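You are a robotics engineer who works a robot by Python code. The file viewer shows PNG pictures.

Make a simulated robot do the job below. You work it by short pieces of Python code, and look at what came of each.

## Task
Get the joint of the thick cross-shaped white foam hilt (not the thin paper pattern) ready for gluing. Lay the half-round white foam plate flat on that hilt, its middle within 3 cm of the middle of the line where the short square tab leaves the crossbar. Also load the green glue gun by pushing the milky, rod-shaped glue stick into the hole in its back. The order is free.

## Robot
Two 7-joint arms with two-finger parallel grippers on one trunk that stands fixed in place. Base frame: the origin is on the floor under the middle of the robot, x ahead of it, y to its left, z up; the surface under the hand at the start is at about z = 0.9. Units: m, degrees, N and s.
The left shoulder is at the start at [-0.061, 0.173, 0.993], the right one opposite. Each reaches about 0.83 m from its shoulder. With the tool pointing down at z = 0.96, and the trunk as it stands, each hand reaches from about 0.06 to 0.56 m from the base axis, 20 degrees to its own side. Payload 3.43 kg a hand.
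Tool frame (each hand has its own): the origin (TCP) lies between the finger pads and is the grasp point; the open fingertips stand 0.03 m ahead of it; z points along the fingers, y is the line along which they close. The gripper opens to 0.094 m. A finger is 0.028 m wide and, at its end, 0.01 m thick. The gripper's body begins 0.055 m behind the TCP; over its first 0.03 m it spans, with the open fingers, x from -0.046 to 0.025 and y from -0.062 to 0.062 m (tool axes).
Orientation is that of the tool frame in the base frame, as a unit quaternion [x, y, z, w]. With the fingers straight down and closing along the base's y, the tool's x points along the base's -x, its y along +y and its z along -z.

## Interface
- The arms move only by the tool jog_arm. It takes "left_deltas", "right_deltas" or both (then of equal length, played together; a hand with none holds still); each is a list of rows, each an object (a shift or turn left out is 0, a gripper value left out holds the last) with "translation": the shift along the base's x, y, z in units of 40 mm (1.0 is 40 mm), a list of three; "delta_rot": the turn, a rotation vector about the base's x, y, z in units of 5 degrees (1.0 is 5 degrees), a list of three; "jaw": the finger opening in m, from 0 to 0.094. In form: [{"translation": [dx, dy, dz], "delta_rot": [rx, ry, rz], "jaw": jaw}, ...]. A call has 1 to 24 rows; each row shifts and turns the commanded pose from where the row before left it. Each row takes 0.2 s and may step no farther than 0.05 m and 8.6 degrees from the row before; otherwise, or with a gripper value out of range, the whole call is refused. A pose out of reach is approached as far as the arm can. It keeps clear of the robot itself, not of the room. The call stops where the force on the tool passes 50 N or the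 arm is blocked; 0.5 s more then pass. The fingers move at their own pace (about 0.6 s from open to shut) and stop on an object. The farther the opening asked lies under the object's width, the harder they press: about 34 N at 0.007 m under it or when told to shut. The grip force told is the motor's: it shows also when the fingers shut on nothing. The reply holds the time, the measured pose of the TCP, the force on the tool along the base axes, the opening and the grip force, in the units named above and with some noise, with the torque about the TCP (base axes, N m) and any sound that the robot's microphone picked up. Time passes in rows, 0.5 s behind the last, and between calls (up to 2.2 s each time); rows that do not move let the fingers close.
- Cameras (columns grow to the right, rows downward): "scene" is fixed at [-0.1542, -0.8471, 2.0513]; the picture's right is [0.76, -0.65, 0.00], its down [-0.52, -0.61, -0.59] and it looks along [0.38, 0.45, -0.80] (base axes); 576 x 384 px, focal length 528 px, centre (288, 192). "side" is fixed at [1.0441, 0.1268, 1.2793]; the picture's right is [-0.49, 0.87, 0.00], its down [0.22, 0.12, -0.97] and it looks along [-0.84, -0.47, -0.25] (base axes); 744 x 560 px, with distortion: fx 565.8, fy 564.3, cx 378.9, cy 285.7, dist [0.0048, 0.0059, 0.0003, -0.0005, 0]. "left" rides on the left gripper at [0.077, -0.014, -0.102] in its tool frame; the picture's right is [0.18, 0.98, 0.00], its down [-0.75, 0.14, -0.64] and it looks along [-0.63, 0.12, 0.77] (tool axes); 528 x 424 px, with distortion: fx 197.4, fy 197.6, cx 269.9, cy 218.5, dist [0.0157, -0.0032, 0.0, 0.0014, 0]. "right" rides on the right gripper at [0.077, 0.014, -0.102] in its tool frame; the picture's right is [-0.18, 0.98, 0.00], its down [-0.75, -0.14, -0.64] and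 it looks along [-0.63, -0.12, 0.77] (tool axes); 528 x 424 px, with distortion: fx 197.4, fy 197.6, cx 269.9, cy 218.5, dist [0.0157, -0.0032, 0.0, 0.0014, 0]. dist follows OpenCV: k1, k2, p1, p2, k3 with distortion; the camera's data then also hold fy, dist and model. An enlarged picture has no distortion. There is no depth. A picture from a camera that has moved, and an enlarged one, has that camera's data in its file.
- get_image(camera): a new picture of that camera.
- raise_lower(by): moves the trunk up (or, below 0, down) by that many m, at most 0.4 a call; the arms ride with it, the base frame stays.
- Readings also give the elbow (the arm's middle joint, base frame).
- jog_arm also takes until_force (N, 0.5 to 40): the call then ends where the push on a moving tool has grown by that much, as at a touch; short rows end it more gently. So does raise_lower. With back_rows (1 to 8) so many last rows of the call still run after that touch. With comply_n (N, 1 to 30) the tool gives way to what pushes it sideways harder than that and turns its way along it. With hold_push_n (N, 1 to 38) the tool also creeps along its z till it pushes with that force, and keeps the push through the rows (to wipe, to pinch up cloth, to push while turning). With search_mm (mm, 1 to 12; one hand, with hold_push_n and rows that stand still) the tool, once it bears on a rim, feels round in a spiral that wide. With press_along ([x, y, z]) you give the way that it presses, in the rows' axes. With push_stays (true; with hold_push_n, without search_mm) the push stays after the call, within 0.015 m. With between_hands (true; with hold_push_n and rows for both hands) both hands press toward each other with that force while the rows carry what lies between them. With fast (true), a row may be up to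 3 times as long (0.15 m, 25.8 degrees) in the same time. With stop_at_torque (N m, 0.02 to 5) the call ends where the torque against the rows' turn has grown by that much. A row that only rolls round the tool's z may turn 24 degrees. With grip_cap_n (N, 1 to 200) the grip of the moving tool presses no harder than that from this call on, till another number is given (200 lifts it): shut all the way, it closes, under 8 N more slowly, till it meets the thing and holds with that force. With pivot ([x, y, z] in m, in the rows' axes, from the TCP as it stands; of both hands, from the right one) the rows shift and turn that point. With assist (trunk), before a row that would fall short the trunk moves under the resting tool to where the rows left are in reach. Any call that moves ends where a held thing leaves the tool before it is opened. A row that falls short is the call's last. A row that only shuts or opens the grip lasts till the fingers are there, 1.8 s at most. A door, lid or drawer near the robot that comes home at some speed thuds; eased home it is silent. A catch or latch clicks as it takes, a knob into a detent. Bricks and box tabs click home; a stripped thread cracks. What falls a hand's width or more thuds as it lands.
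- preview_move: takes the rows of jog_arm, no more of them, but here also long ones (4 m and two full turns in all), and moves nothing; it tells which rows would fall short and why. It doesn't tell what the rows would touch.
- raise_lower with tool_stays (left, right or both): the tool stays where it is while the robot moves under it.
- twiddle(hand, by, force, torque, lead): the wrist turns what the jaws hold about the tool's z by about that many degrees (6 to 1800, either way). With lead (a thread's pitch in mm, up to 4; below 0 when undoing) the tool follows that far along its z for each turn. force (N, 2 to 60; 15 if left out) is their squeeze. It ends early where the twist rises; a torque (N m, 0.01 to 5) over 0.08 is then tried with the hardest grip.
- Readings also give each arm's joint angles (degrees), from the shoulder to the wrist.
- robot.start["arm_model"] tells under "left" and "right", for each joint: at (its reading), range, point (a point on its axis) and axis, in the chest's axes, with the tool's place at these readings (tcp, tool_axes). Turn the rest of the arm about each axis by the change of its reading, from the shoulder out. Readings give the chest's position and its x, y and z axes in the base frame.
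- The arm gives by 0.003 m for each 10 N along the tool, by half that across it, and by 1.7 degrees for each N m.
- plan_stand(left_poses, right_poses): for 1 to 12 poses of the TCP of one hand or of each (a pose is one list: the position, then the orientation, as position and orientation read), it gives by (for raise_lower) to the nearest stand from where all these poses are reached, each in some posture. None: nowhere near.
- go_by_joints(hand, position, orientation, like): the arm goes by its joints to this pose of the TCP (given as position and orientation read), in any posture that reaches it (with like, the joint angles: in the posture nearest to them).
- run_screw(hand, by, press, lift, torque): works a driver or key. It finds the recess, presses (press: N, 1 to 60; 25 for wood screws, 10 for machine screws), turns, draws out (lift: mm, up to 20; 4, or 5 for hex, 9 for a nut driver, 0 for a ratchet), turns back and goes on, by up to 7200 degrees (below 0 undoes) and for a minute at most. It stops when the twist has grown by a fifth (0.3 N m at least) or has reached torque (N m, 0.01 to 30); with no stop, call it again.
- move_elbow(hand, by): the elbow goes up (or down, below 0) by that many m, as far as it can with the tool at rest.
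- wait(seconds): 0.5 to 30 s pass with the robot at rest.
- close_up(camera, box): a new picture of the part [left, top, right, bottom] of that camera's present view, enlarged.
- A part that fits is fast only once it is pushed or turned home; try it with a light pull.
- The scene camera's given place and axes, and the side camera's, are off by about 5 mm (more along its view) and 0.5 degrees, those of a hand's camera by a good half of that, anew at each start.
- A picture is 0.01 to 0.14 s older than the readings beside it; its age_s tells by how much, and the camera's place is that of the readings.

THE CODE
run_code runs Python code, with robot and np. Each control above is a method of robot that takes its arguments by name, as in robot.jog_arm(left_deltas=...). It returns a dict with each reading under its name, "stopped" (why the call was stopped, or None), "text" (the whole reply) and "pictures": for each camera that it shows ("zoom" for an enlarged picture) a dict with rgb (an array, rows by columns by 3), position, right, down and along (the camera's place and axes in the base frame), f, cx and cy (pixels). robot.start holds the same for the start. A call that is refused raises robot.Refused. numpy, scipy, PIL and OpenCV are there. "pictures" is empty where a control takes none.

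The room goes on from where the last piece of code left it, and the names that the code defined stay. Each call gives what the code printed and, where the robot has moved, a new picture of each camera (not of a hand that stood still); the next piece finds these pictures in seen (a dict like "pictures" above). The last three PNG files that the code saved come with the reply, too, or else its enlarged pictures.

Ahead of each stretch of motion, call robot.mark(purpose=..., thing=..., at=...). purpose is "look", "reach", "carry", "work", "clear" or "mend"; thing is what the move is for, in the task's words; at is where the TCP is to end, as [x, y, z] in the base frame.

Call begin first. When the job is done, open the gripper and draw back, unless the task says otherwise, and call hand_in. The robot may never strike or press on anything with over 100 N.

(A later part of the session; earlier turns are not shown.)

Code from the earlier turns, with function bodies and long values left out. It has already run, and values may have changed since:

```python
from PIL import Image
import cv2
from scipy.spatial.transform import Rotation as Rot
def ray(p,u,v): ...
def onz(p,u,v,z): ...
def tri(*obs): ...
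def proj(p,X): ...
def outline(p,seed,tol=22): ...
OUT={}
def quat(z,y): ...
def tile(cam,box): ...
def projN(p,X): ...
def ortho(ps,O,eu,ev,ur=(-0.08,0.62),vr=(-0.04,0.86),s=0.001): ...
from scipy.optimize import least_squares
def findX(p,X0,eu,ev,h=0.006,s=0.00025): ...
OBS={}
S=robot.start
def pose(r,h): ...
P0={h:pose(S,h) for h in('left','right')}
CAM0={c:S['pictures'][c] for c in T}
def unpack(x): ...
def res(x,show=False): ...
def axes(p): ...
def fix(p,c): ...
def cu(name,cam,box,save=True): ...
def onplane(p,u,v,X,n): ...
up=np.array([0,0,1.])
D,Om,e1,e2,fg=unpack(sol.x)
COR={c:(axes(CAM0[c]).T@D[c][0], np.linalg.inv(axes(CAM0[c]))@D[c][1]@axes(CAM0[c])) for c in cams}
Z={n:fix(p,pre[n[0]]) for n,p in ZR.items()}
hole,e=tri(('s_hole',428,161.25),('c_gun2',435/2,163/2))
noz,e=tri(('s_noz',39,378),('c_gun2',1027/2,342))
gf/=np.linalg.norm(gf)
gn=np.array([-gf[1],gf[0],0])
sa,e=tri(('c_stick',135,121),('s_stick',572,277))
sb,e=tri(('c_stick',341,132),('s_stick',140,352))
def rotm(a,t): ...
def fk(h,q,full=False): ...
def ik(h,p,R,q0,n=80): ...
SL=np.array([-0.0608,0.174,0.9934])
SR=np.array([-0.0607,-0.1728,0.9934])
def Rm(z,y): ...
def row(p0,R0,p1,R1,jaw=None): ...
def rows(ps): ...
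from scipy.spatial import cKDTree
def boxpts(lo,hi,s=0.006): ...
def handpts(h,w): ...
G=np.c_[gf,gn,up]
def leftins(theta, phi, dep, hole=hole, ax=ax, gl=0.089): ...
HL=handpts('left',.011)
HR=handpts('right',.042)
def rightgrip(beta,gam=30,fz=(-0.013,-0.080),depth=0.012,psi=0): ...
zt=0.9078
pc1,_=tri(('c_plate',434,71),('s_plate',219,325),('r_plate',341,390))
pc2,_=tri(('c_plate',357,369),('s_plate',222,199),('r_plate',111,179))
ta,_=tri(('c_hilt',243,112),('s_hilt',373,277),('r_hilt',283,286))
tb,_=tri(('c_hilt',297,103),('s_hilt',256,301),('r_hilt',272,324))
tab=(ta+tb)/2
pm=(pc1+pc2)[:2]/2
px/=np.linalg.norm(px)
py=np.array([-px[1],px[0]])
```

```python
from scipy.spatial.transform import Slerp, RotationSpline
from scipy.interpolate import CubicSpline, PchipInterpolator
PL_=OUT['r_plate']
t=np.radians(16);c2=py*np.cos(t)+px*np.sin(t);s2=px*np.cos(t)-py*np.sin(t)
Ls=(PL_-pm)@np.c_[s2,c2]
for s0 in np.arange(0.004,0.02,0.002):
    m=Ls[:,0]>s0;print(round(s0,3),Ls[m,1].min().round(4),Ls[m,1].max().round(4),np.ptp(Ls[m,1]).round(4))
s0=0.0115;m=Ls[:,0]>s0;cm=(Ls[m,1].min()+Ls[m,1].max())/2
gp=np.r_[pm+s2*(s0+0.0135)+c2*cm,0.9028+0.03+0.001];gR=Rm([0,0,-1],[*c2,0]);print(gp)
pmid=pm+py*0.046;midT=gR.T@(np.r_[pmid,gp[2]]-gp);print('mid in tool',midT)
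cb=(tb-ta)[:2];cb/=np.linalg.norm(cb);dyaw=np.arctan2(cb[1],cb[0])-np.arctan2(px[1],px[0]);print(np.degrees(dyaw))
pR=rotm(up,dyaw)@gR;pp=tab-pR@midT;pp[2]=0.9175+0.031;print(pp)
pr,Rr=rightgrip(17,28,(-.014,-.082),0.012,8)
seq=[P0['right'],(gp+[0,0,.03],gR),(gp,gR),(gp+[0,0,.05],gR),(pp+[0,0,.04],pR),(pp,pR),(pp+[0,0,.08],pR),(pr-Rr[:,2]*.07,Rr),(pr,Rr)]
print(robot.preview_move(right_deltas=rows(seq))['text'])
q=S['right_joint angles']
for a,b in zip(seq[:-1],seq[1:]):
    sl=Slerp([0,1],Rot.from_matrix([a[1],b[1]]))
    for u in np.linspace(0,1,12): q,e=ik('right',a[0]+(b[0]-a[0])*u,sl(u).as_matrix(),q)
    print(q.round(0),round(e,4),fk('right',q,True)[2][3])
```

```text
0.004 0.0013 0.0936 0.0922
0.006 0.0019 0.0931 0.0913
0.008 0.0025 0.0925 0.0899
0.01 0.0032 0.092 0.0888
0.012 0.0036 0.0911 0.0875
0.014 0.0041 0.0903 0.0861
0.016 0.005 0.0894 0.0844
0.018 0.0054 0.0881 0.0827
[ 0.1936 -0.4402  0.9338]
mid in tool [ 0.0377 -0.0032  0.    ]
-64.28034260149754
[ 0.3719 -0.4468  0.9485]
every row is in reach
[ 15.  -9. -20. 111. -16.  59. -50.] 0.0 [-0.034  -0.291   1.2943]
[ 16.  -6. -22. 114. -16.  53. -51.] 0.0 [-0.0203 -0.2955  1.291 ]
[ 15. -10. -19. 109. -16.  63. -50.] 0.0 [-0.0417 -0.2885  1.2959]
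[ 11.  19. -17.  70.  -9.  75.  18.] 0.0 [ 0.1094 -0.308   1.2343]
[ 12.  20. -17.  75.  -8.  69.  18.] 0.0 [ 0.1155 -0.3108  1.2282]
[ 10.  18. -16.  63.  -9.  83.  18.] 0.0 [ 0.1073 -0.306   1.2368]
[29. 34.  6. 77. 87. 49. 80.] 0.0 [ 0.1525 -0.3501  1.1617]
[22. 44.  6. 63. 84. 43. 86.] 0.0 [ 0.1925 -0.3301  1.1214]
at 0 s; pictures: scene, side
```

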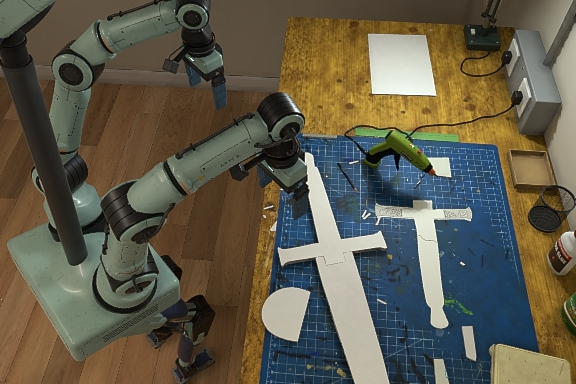

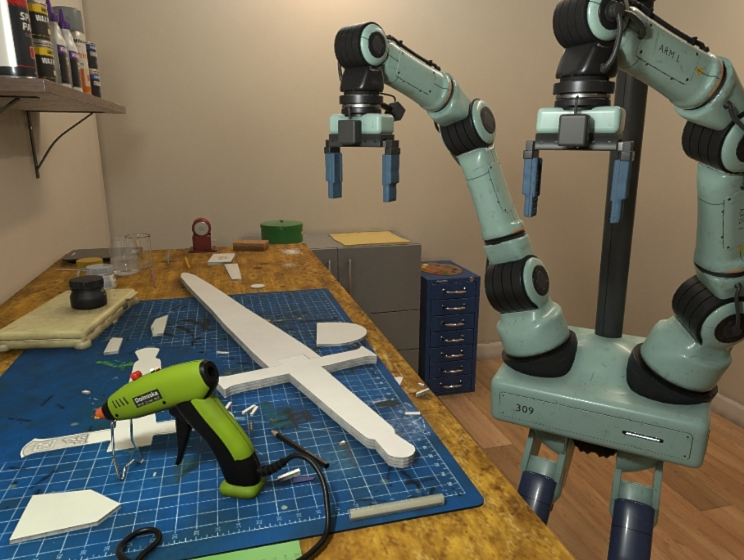

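```python
LAST=S
def cur(h): return pose(LAST,h)
def path(wps,n=None,step=0.035,ang=6.5):
    P=np.array([w[0] for w in wps]);Rs=Rot.from_matrix([w[1] for w in wps])
    seg=np.array([max(np.linalg.norm(P[i+1]-P[i])/step,np.degrees((Rs[i+1]*Rs[i].inv()).magnitude())/ang,1e-3) for i in range(len(P)-1)])
    tt=np.r_[0,np.cumsum(seg)]
    if n is None:n=int(np.ceil(tt[-1]))+2
    w=np.ones(n)
    if n>=4:w[0]=w[-1]=.4;w[1]=w[-2]=.8
    u=np.minimum(np.r_[0,np.cumsum(w)]/w.sum()*tt[-1],tt[-1])
    f=PchipInterpolator(tt,P);sl=Slerp(tt,Rs)
    return [(f(x),sl(x).as_matrix()) for x in u]
def show(r,hs=('left','right')):
    print('t',r['time'],'stopped',r['stopped'])
    for h in hs:print(h,r[h+'_position'],r[h+'_orientation'],'F',r[h+'_force'],'T',r[h+'_wrist_torque'],'open',r[h+'_opening'],r[h+'_finger_force'],r[h+'_joint angles'])
    print([l for l in r['text'].split('\n') if not l.startswith(('left_','right_','time'))])
def jog(**k):
    global LAST
    LAST=robot.jog_arm(**k);show(LAST,[h for h in('left','right') if h+'_deltas' in k]);return LAST
def mark(p,t,at): robot.mark(purpose=p,thing=t,at=[round(float(v),4) for v in at])
mark('reach','half-round white foam plate',gp)
jog(right_deltas=rows(path([cur('right'),(gp+[0,0,.018],gR)])));print(gp+[0,0,.018],Rot.from_matrix(gR).as_quat())
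```

```text
t 2.6 stopped None
right [0.1949, -0.4403, 0.9521] [-0.166, 0.986, 0.002, 0.0] F [0.1, -0.4, -0.4] T [-0.02, -0.02, 0.01] open 0.094 0.1 [15.5, -7.5, -20.7, 112.4, -15.8, 56.5, -50.5]
["right joints allow a turn about the tool's z of: [220.0, -120.0]", 'trunk travel left (down, up): [-0.271, 0.064]', 'chest position: [-0.0904, 0.0006, 0.998]', 'chest axes: [[0.9887, 0.0, -0.1502], [0.0, 1.0, 0.0], [0.1502, 0.0, 0.9887]]']
[ 0.1936 -0.4402  0.9518] [-0.1665  0.986   0.      0.    ]
at 3 s; pictures: scene, right, side
```

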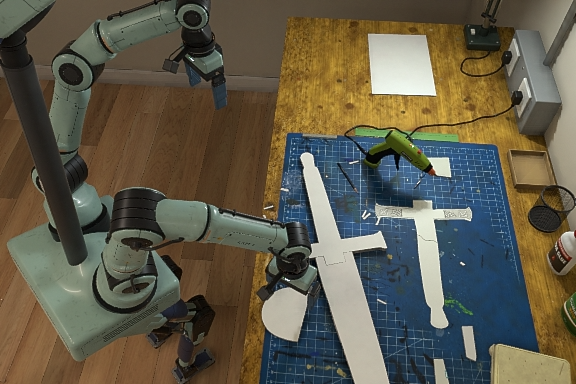

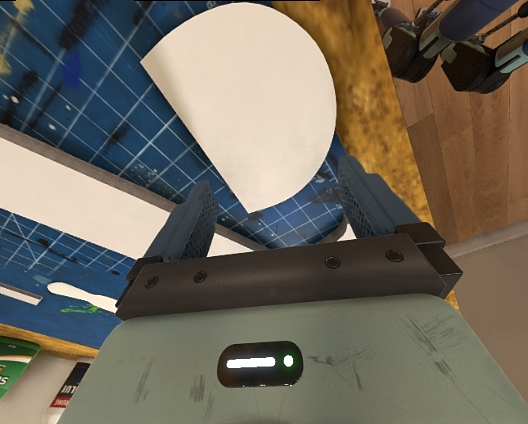

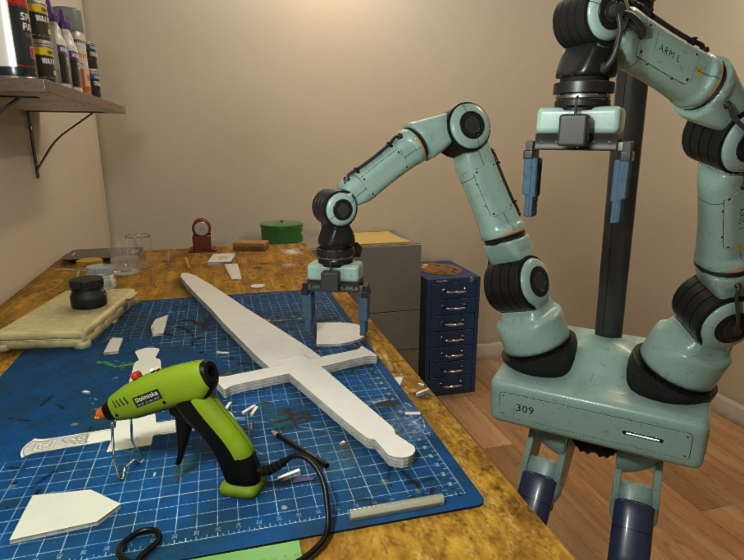

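```python
def draw(name,pts=(),lines=(),sc=1):
    p=Z[name];im=cv2.resize(p['rgb'],None,fx=sc,fy=sc,interpolation=cv2.INTER_CUBIC)
    f=lambda X:tuple(int(v) for v in np.round((proj(p,X)*sc-.5)*16))
    for X in pts:cv2.circle(im,f(X),32,(255,0,0),1,cv2.LINE_AA,4)
    for a,b in lines:cv2.line(im,f(a),f(b),(255,0,255),1,cv2.LINE_AA,4)
    Image.fromarray(im).save(name+'.png')
def tips(p,R,w=0.094): return [p+R@[sx*.0135,sy*w/2,.03] for sy in(-1,1) for sx in (-1,1)]
a=tips(*cur('right'));b=[np.r_[x[:2],zt] for x in tips(gp,gR)]
cu('s_a','side',[275,275,399,368]);draw('s_a',a+[pc1,pc2],[(b[0],b[1]),(b[2],b[3])])
cu('r_a','right',[110,0,400,233]);draw('r_a',a+[pc1,pc2]+[np.r_[x,zt] for x in PL_[::40]],[(b[0],b[1]),(b[2],b[3])],2)
```

```text
at 3 s; pictures: s_a.png, r_a.png
```

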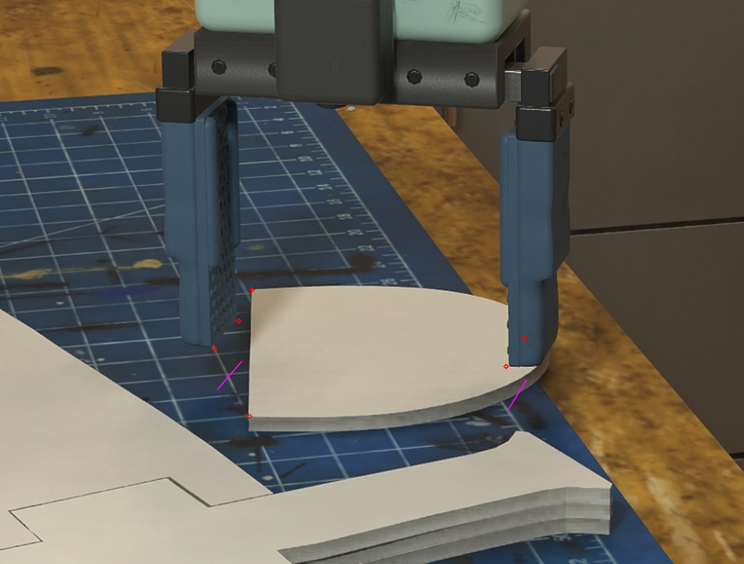

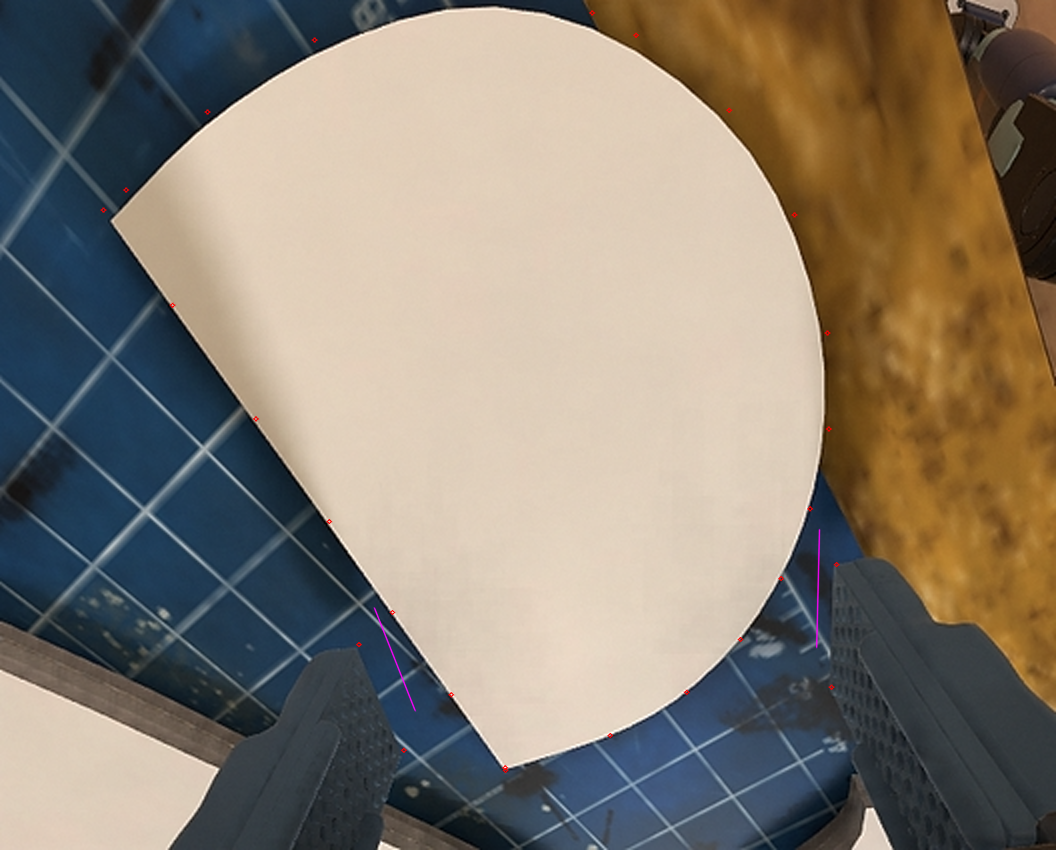

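```python
r=robot.get_image(camera='right');print(r['text'],list(r.keys()))
st=(gp+[0,0,.018],gR)
r=jog(right_deltas=rows(path([st,(gp,gR)],n=4)),until_force=4)
if r['stopped'] is None and abs(r['right_position'][2]-gp[2])<0.0009:
    jog(right_deltas=[{'jaw':0.0}],grip_cap_n=5)
cu('s_a','side',[275,275,399,368]);draw('s_a',tips(*cur('right'),LAST['right_opening'])+[pc1,pc2])
cu('r_a','right',[110,0,400,233]);draw('r_a',[pc1,pc2],[],2)
```

```text
taken ['stopped', 'text', 'taken', 'pictures']
t 4.0 stopped None
right [0.1919, -0.4407, 0.9344] [-0.166, 0.986, 0.001, 0.0] F [0.5, 0.5, 1.2] T [0.0, 0.0, -0.05] open 0.094 0.1 [16.0, -6.0, -21.6, 114.2, -15.5, 53.0, -51.1]
["right joints allow a turn about the tool's z of: [220.0, -120.0]", 'trunk travel left (down, up): [-0.271, 0.064]', 'chest position: [-0.0904, 0.0006, 0.9979]', 'chest axes: [[0.9887, 0.0, -0.1501], [0.0, 1.0, 0.0], [0.1501, 0.0, 0.9887]]']
t 4.8 stopped None
right [0.1919, -0.4406, 0.9339] [-0.166, 0.986, 0.002, 0.0] F [0.7, -0.8, -0.8] T [-0.01, 0.02, -0.02] open 0.088 3.3 [16.0, -6.0, -21.6, 114.3, -15.5, 52.9, -51.1]
["right joints allow a turn about the tool's z of: [220.0, -120.0]", 'trunk travel left (down, up): [-0.271, 0.064]', 'chest position: [-0.0904, 0.0006, 0.9979]', 'chest axes: [[0.9887, 0.0, -0.1502], [0.0, 1.0, 0.0], [0.1502, 0.0, 0.9887]]']
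at 5 s; pictures: scene, right, side, s_a.png, r_a.png
```

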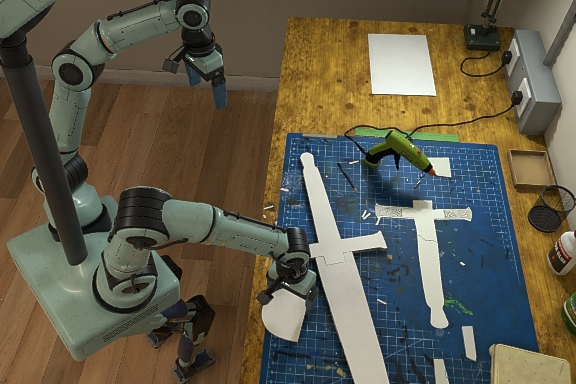

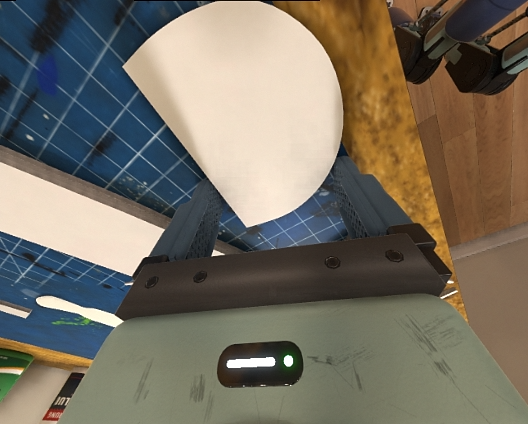

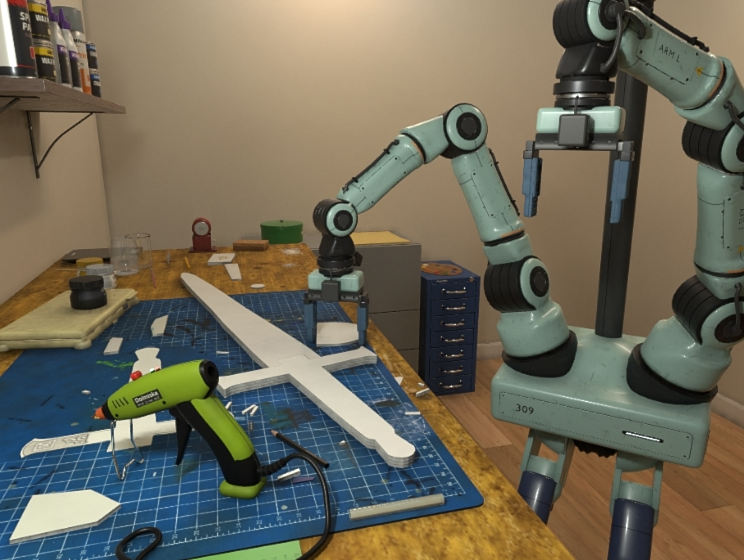

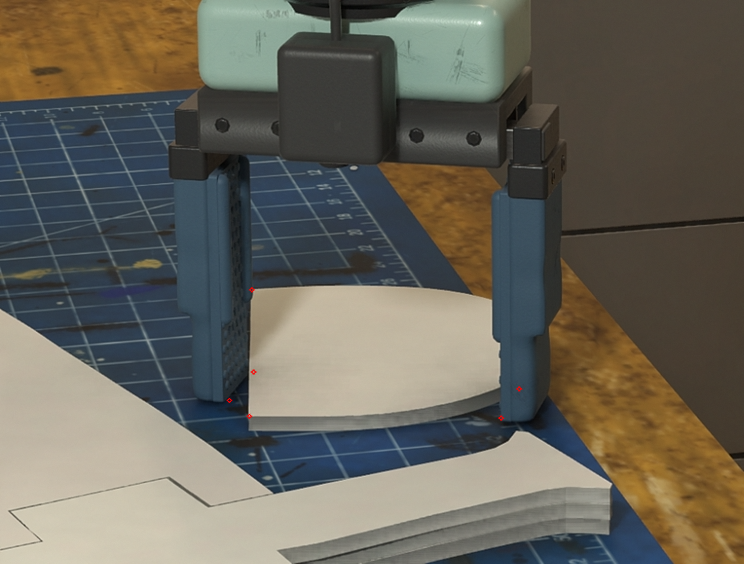

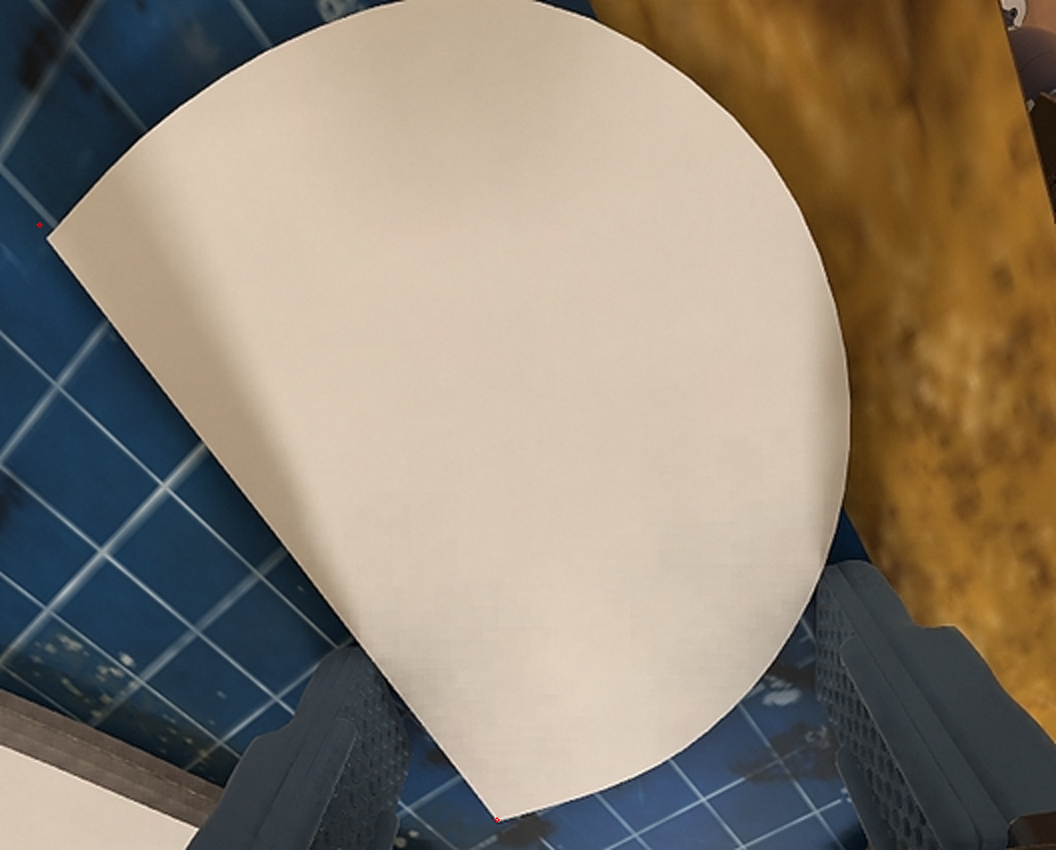

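```python
gpa,gRa=cur('right');midT=gRa.T@(np.r_[pmid,gpa[2]]-gpa);c1T=gRa.T@(pc1-gpa);c2T=gRa.T@(pc2-gpa)
toGrip=np.array([-cb[1],cb[0],0])
pp=tab+toGrip*0.003-pR@midT;pp[2]=0.9175+0.031
mark('carry','half-round white foam plate',pp)
jog(right_deltas=rows(path([(gpa,gRa),(gpa+[0.004,0,.035],gRa)],n=5)))
p,R=cur('right')
cu('s_a','side',[275,275,399,368]);draw('s_a',[p+R@c1T,p+R@c2T])
```

```text
t 6.3 stopped None
right [0.1972, -0.4403, 0.9688] [-0.166, 0.986, 0.001, 0.0] F [-0.6, -0.2, 0.0] T [0.01, 0.01, 0.01] open 0.088 3.9 [15.1, -8.4, -19.8, 110.1, -16.0, 59.8, -49.9]
["right joints allow a turn about the tool's z of: [230.0, -170.0]", 'trunk travel left (down, up): [-0.271, 0.064]', 'chest position: [-0.0904, 0.0006, 0.9979]', 'chest axes: [[0.9887, 0.0, -0.1501], [0.0, 1.0, 0.0], [0.1501, 0.0, 0.9887]]']
at 6 s; pictures: scene, right, side, s_a.png
```

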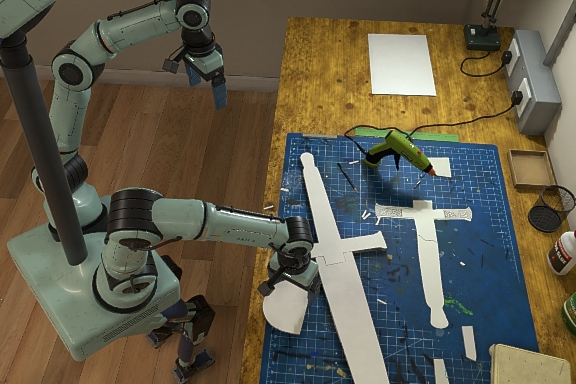

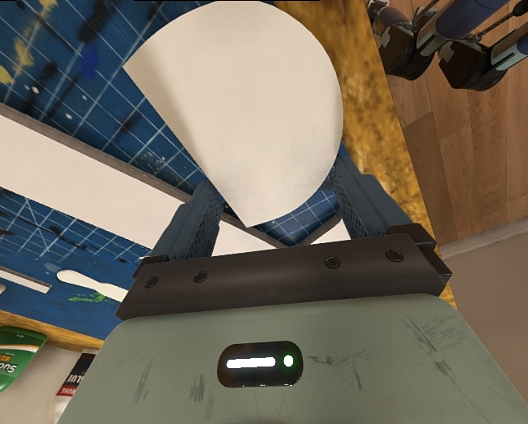

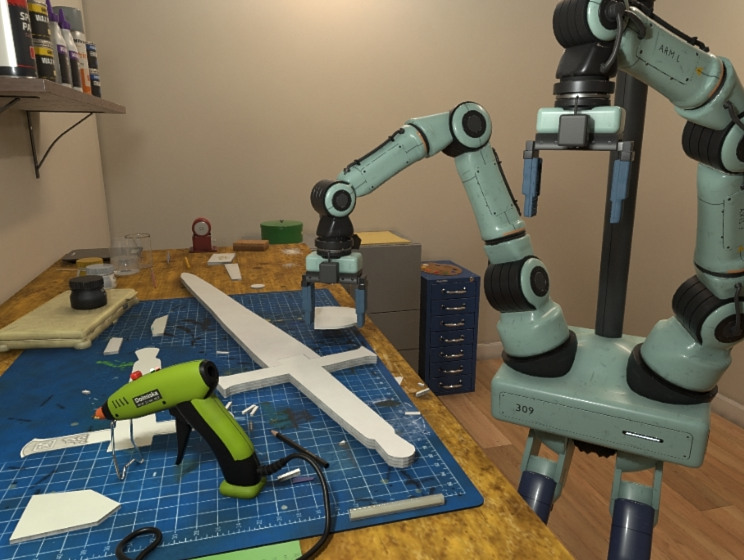

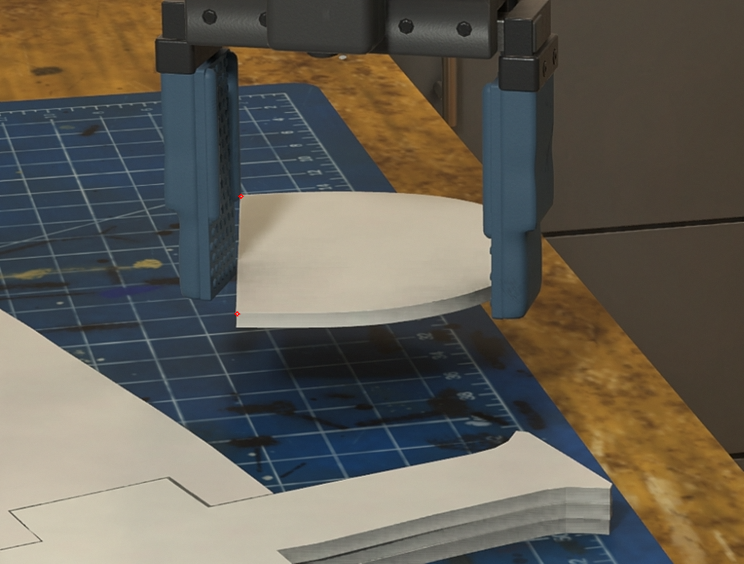

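```python
pp[2]=gpa[2]+0.015
p,R=cur('right');Rmid=rotm(up,dyaw*.5)@gR
jog(right_deltas=rows(path([(p,R),((p+pp)/2+[0,0,.017],Rmid),(pp+[0,0,.013],pR)])))
jog(right_deltas=rows(path([cur('right'),(pp,pR)],n=4)),until_force=3.5);print(pp)
p,R=cur('right')
cu('s_a','side',[220,300,380,420]);draw('s_a',[p+R@c1T,p+R@c2T,ta,tb])
```

```text
t 9.5 stopped None
right [0.3725, -0.4435, 0.9621] [0.383, 0.924, -0.001, -0.001] F [0.4, 0.0, -0.3] T [0.0, -0.02, 0.02] open 0.088 3.3 [10.4, 19.9, -17.8, 73.5, -8.5, 70.9, 18.9]
["right joints allow a turn about the tool's z of: [190.0, -200.0]", 'trunk travel left (down, up): [-0.271, 0.064]', 'chest position: [-0.0904, 0.0006, 0.9979]', 'chest axes: [[0.9887, 0.0, -0.1501], [0.0, 1.0, 0.0], [0.1501, 0.0, 0.9887]]']
t 10.7 stopped None
right [0.3716, -0.4428, 0.948] [0.383, 0.924, -0.002, 0.0] F [-0.6, 0.9, 0.0] T [0.03, -0.01, -0.02] open 0.088 3.4 [10.8, 20.3, -17.9, 75.2, -8.3, 68.6, 18.8]
["right joints allow a turn about the tool's z of: [190.0, -200.0]", 'trunk travel left (down, up): [-0.271, 0.064]', 'chest position: [-0.0904, 0.0006, 0.9979]', 'chest axes: [[0.9887, 0.0, -0.1501], [0.0, 1.0, 0.0], [0.1501, 0.0, 0.9887]]']
[ 0.3723 -0.4428  0.9489]
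at 11 s; pictures: scene, right, side, s_a.png
```

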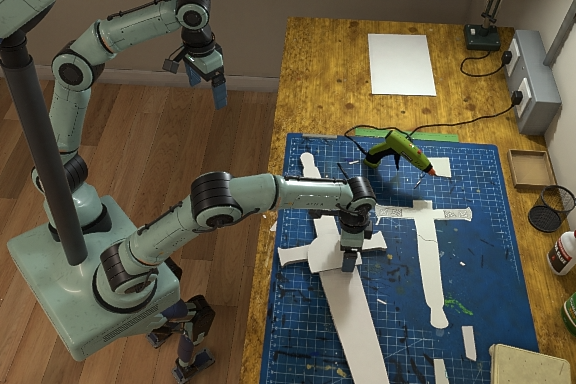

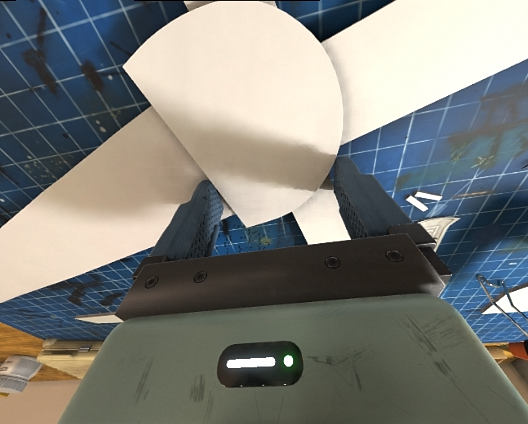

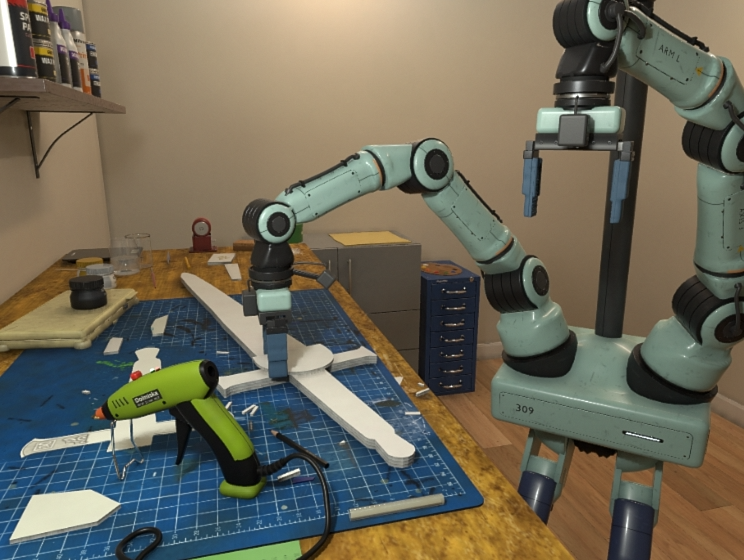

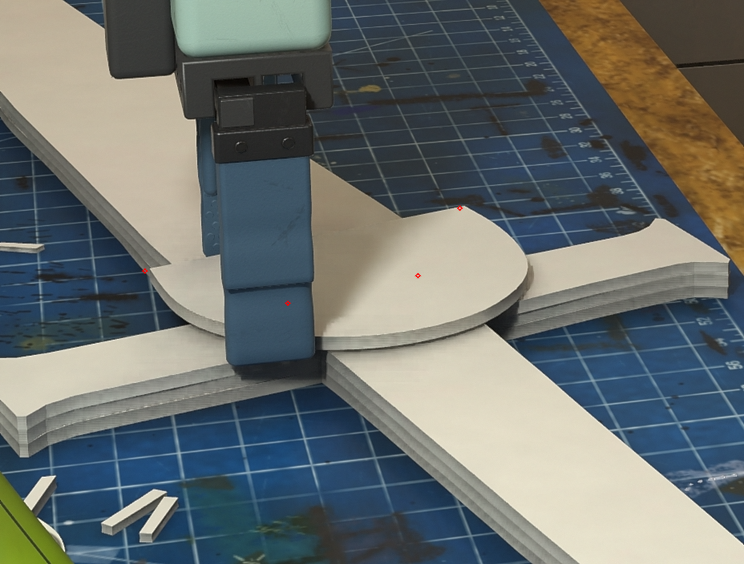

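```python
p,R=cur('right');pu=p+[0,0,.05]-R[:,0]*.012
mark('clear','half-round white foam plate',pu)
jog(right_deltas=[{'jaw':0.094}]+rows(path([(p,R),(pu,R)],n=4)))
cu('s_a','side',[220,300,380,420]);cu('r_a','right',[130,0,400,233]);cu('c_a','scene',[270,222,396,306])
```

```text
t 12.5 stopped None
right [0.3816, -0.4508, 0.9975] [0.383, 0.924, 0.001, 0.001] F [-0.8, 0.1, 0.4] T [0.01, 0.0, 0.01] open 0.0939 0.0 [11.0, 20.9, -17.6, 64.7, -7.6, 78.4, 17.5]
["right joints allow a turn about the tool's z of: [190.0, -200.0]", 'trunk travel left (down, up): [-0.271, 0.064]', 'chest position: [-0.0904, 0.0006, 0.9979]', 'chest axes: [[0.9887, 0.0, -0.1502], [0.0, 1.0, 0.0], [0.1502, 0.0, 0.9887]]']
at 12 s; pictures: scene, right, side, s_a.png, r_a.png, c_a.png
```

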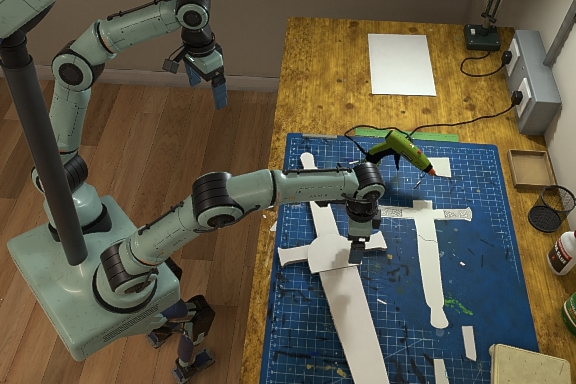

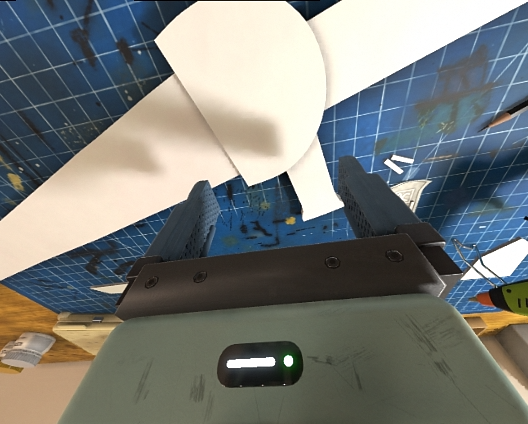

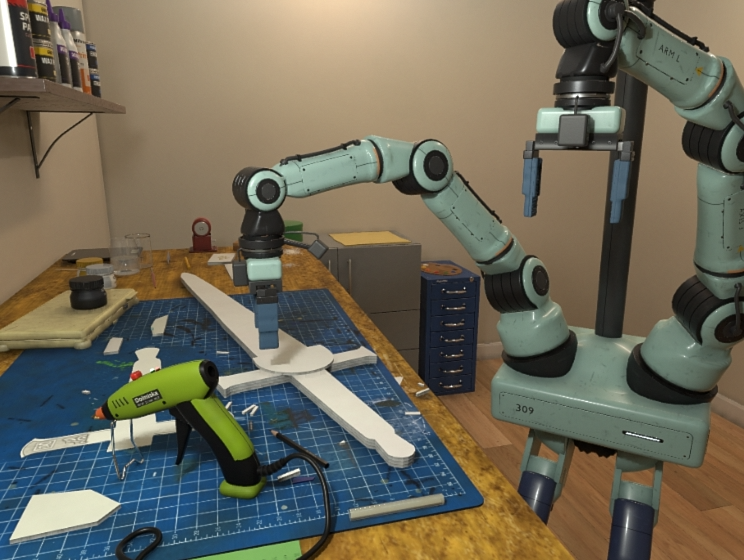

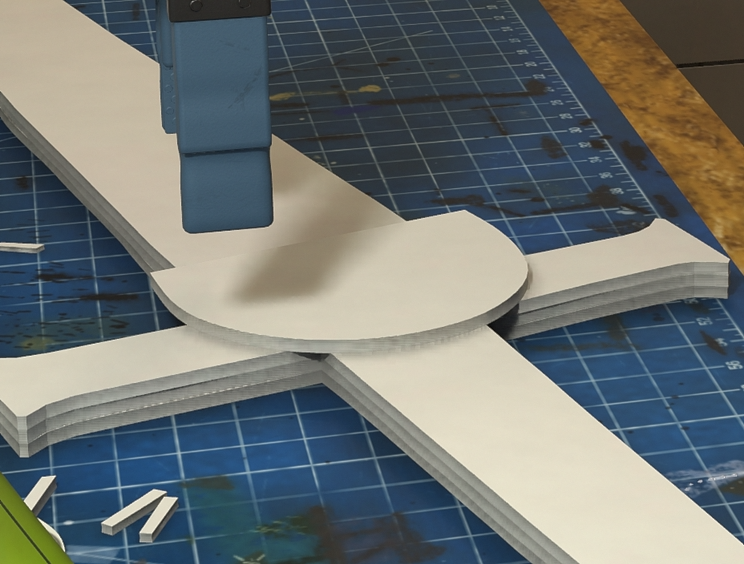

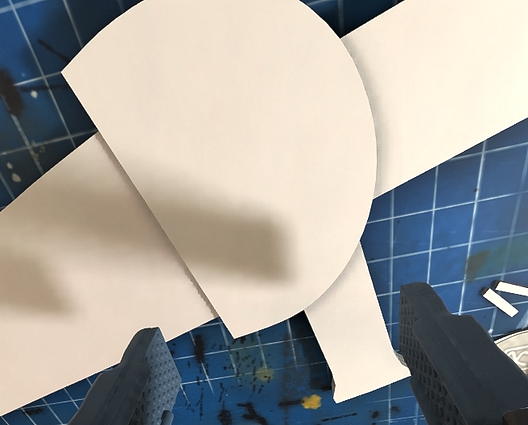

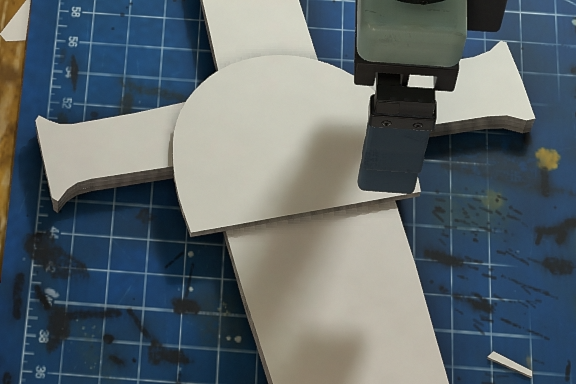

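```python
q1,e=tri(('s_a',149,273),('c_a',420,190));print(q1,e)
q2,e=tri(('s_a',464,210),('c_a',190,233));print(q2,e)
v=(q1-q2)[:2];v/=np.linalg.norm(v);mid=(q1+q2)[:2]/2+np.array([-v[1],v[0]])*.046;print('middle off',mid-tab[:2])
# more grid views for the hand cameras
GV={'left':[],'right':[]}
def gridobs(cam,boxes):
    out=[]
    for b in boxes:
        pr_=robot.close_up(camera=cam,box=b)['pictures']['zoom'];p=fix(pr_,cam)
        for u in np.arange(.02,.561,.02):
            for v in np.arange(.02,.85,.02):
                X0=Om+u*e1+v*e2;X=findX(p,X0,e1,e2)
                if X is not None and np.linalg.norm(X-X0)<.0035:
                    dd=np.linalg.solve(axes(p),X-p['position']);out.append([*np.linalg.solve(axes(pr_),X0-pr_['position']),*dd/np.linalg.norm(dd)])
    GV[cam].append(np.array(out));print(cam,len(out))
for c in GV:
    ob=OBS[c];A=np.linalg.inv(axes(CAM0[c]));o=CAM0[c]['position'];dd=(ob[:,4:7]-o)@A.T
    GV[c].append(np.c_[(Om+ob[:,:1]*e1+ob[:,1:2]*e2-o)@A.T,dd/np.linalg.norm(dd,axis=1)[:,None]])
def recal(cam,idx):
    V=np.vstack([GV[cam][i] for i in idx])
    f=lambda x:np.cross(V[:,3:]@Rot.from_rotvec(x[3:]).as_matrix().T,V[:,:3]-x[:3]).ravel()
    s=least_squares(f,np.zeros(6),loss='soft_l1',f_scale=.0005);print(idx,s.x[:3],np.degrees(s.x[3:]),np.std(s.fun));return s.x[:3],Rot.from_rotvec(s.x[3:]).as_matrix()
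gridobs('right',[[0,0,240,193],[290,20,528,211],[100,130,340,323]])
recal('right',[0]);recal('right',[1]);recal('right',[0,1])
sd=sb-sa;sd[2]=0;sd/=np.linalg.norm(sd)
TH=45;th=np.radians(TH)
z=sd*np.cos(th)-up*np.sin(th);x=-sd*np.sin(th)-up*np.cos(th);Rs_=np.c_[x,np.cross(z,x),z]
corner=sa+sd*0.012;corner[2]=0.9028+0.0007;ps_=corner-Rs_@[.0135,0,.03];print(ps_)
seq=[cur('left'),(ps_+[0,0,.03],Rs_),(ps_,Rs_),(ps_+[0,0,.06],Rs_)]+[leftins(TH,105,dp) for dp in(-.02,0,.03,.06,.07)]
print(robot.preview_move(left_deltas=rows(seq))['text'])
q=LAST['left_joint angles']
for a,b in zip(seq[:-1],seq[1:]):
    sl=Slerp([0,1],Rot.from_matrix([a[1],b[1]]))
    for u in np.linspace(0,1,12): q,e=ik('left',a[0]+(b[0]-a[0])*u,sl(u).as_matrix(),q)
    print(q.round(0),round(e,4),fk('left',q,True)[2][[3,5]].ravel())
seqR=[cur('right'),(pr-Rr[:,2]*.07,Rr)]+[(pr,Rr)]*(len(seq)-2)
print(robot.preview_move(left_deltas=rows(seq),right_deltas=rows(seqR))['text'])
```

```text
[ 0.3765 -0.4875  0.9222] [0.0004 0.0004]
[ 0.2668 -0.4277  0.9219] [0.0003 0.0003]
middle off [0.0006 0.0051]
right 39
[0] [-0.0032  0.0033  0.0013] [ 0.3395 -0.11   -0.3208] 8.330078668506414e-05
[1] [-0.0022  0.0016 -0.0003] [ 0.291  -0.2128 -0.287 ] 9.391453266651677e-05
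[0, 1] [-0.0033  0.0013  0.0007] [ 0.1148 -0.0931 -0.3627] 0.0002946129677521303
[ 0.5519 -0.069   0.9343]
every row is in reach
[-18.  41.   7.  73.  -9.  25. -26.] 0.0001 [0.1975 0.1755 1.1895 0.4488 0.0331 1.1093]
[-17.  43.   7.  75.  -9.  21. -27.] 0.0 [0.205  0.176  1.1792 0.4489 0.033  1.0793]
[-20.  40.   7.  70.  -9.  30. -25.] 0.0001 [0.191  0.1744 1.1979 0.4488 0.0331 1.1393]
[-66.  70. -74.  67. -35. -25. -42.] 0.0 [ 0.1202 -0.0424  1.1533  0.4123 -0.0952  1.1109]
[-64.  72. -73.  62. -35. -22. -41.] 0.0 [ 0.1277 -0.0453  1.1403  0.4174 -0.1126  1.1025]
[-61.  75. -70.  54. -37. -17. -39.] 0.0001 [ 0.1414 -0.046   1.1194  0.425  -0.1387  1.0898]
[-56.  78. -64.  42. -43. -10. -36.] 0.0001 [ 0.1611 -0.0391  1.096   0.4327 -0.1648  1.0771]
[-53.  78. -58.  37. -49.  -6. -35.] 0.0001 [ 0.1708 -0.0329  1.0869  0.4352 -0.1735  1.0729]
every row is in reach
at 12 s; pictures: scene, side, 104_zoom.png, 105_zoom.png, 106_zoom.png
```

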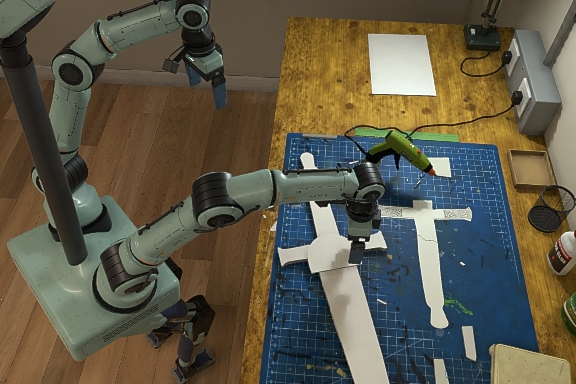

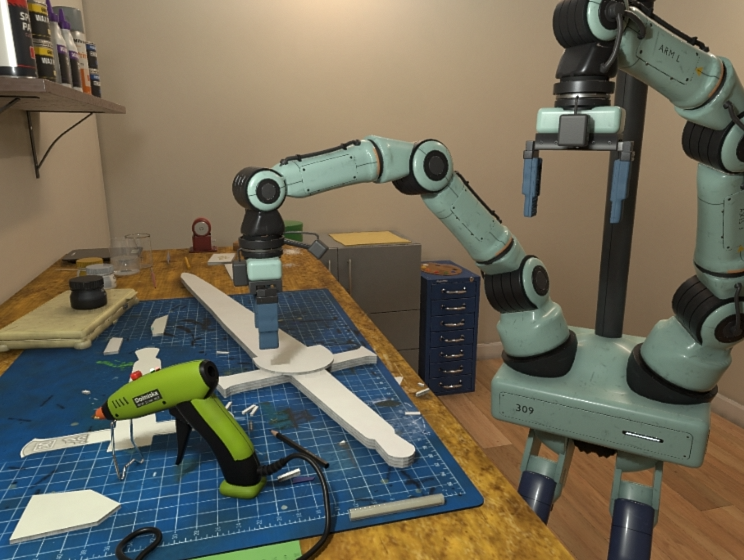

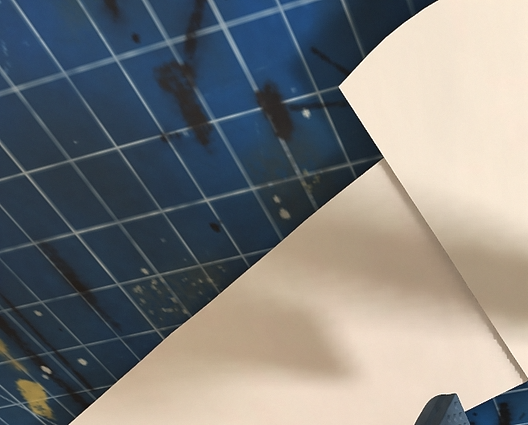

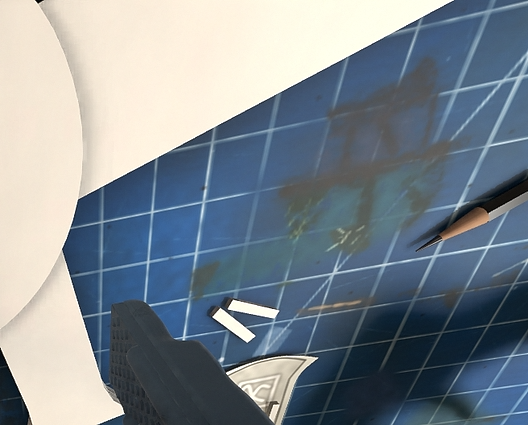

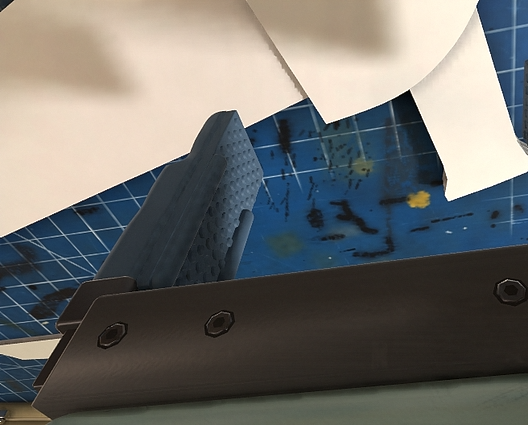

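```python
COR['right']=recal('right',[1])
pr,Rr=rightgrip(19,30,(-.017,-.084),0.012,7);print(pr,Rr)
def seg(a,b,r,n=12): return [(hole+G@(np.array(a)+(np.array(b)-a)*u)/1000,r/1000) for u in np.linspace(0,1,n)]
GUN={'barrel':seg([14,0,-10],[115,0,-55],23),'nose':seg([125,0,-58],[156,0,-73],10),'trigger':seg([42,0,-60],[45,0,-88],9)+seg([45,0,-88],[51,0,-117],6),
 'stand':seg([118,-14,-72],[112,-22,-136],2),'cord':seg([-48,0,-110],[-92,0,-87],5)+seg([-92,0,-87],[-125,10,-105],5)}
def clear(h,w,p,R):
    P=handpts(h,w)@R.T+p;t=cKDTree(P)
    return dict(minz=round(P[:,2].min(),3),**{k:round(min(t.query(c)[0]-r for c,r in v),3) for k,v in GUN.items()})
pre_r=pr-Rr[:,2]*0.055
p,R=cur('right');Rm_=Slerp([0,1],Rot.from_matrix([R,Rr]))(.6).as_matrix()
W=path([(p,R),(p+(pre_r-p)*.6+[0,0,.025],Rm_),(pre_r,Rr)],ang=7.8);print(len(W))
for w in W[::2]+[(pre_r+Rr[:,2]*s,Rr) for s in(0,.02,.04,.055)]:print({k:float(v) for k,v in clear('right',.062,*w).items()})
print(robot.preview_move(right_deltas=rows(W+[(pr,Rr)]))['text'])
```

```text
[1] [-0.0022  0.0016 -0.0003] [ 0.291  -0.2128 -0.287 ] 9.391453266651677e-05
[ 0.6293 -0.2876  0.9575] [[ 0.4333  0.3585  0.8269]
 [-0.3299 -0.7907  0.5157]
 [ 0.8387 -0.4963 -0.2243]]
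22
{'minz': 0.967, 'barrel': 0.219, 'nose': 0.244, 'trigger': 0.239, 'stand': 0.239, 'cord': 0.273}
{'minz': 0.966, 'barrel': 0.207, 'nose': 0.23, 'trigger': 0.224, 'stand': 0.224, 'cord': 0.26}
{'minz': 0.965, 'barrel': 0.185, 'nose': 0.207, 'trigger': 0.201, 'stand': 0.201, 'cord': 0.233}
{'minz': 0.965, 'barrel': 0.162, 'nose': 0.185, 'trigger': 0.178, 'stand': 0.18, 'cord': 0.207}
{'minz': 0.967, 'barrel': 0.138, 'nose': 0.165, 'trigger': 0.152, 'stand': 0.16, 'cord': 0.185}
{'minz': 0.97, 'barrel': 0.112, 'nose': 0.147, 'trigger': 0.126, 'stand': 0.142, 'cord': 0.165}
{'minz': 0.975, 'barrel': 0.087, 'nose': 0.131, 'trigger': 0.102, 'stand': 0.125, 'cord': 0.148}
{'minz': 0.974, 'barrel': 0.065, 'nose': 0.115, 'trigger': 0.079, 'stand': 0.111, 'cord': 0.133}
{'minz': 0.963, 'barrel': 0.048, 'nose': 0.099, 'trigger': 0.057, 'stand': 0.096, 'cord': 0.113}
{'minz': 0.949, 'barrel': 0.038, 'nose': 0.088, 'trigger': 0.037, 'stand': 0.083, 'cord': 0.086}
{'minz': 0.934, 'barrel': 0.04, 'nose': 0.085, 'trigger': 0.021, 'stand': 0.076, 'cord': 0.058}
{'minz': 0.931, 'barrel': 0.041, 'nose': 0.086, 'trigger': 0.018, 'stand': 0.076, 'cord': 0.052}
{'minz': 0.926, 'barrel': 0.041, 'nose': 0.084, 'trigger': 0.008, 'stand': 0.075, 'cord': 0.034}
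{'minz': 0.922, 'barrel': 0.041, 'nose': 0.081, 'trigger': 0.005, 'stand': 0.073, 'cord': 0.02}
{'minz': 0.919, 'barrel': 0.041, 'nose': 0.076, 'trigger': 0.004, 'stand': 0.068, 'cord': 0.016}
every row is in reach
at 12 s; pictures: scene, side
```

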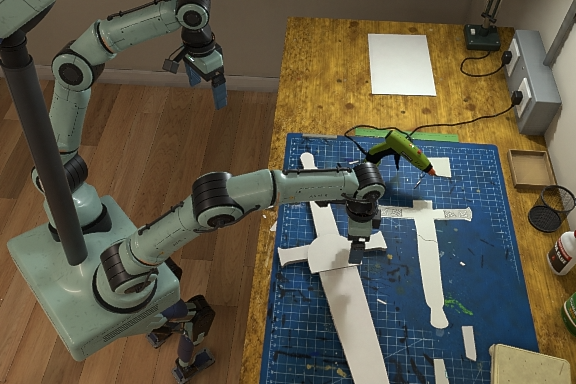

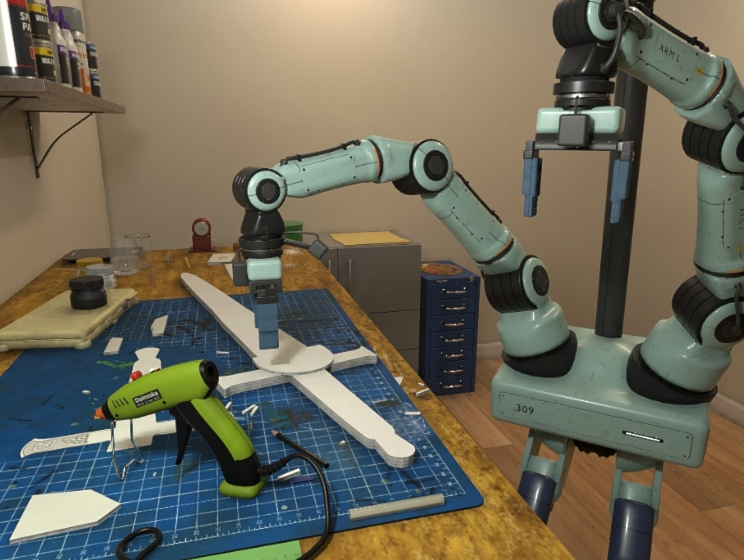

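```python
rw=rows(W);rw[6]['jaw']=0.056
mark('reach','green glue gun',pr)
r=jog(right_deltas=rw,grip_cap_n=200);print(r['right_elbow'],pre_r)
a=[pr+Rr@[sx*.0135,sy*.028,sz] for sy in(-1,1) for sx,sz in ((-1,.012),(1,.012))]
b=[pr+Rr@[sx*.0135,sy*.038,sz] for sy in(-1,1) for sx,sz in ((-1,.012),(1,.012))]
cu('r_g','right',[90,0,420,265]);draw('r_g',[hole,noz,pr+Rr[:,2]*.012],[(a[0],a[1]),(a[2],a[3]),(b[0],b[1]),(b[2],b[3])],2)
```

```text
t 17.5 stopped None
right [0.583, -0.3168, 0.9701] [0.782, 0.008, 0.533, -0.324] F [-0.4, 0.5, -0.2] T [-0.03, 0.03, 0.0] open 0.0557 0.1 [28.8, 35.7, 8.8, 74.5, 82.1, 45.5, 85.7]
["right joints allow a turn about the tool's z of: [80.0, -260.0]", 'trunk travel left (down, up): [-0.271, 0.064]', 'chest position: [-0.0904, 0.0006, 0.9978]', 'chest axes: [[0.9887, 0.0, -0.1502], [0.0, 1.0, 0.0], [0.1502, 0.0, 0.9887]]']
[0.1597, -0.3472, 1.1559] [ 0.5838 -0.316   0.9698]
at 17 s; pictures: scene, right, side, r_g.png
```

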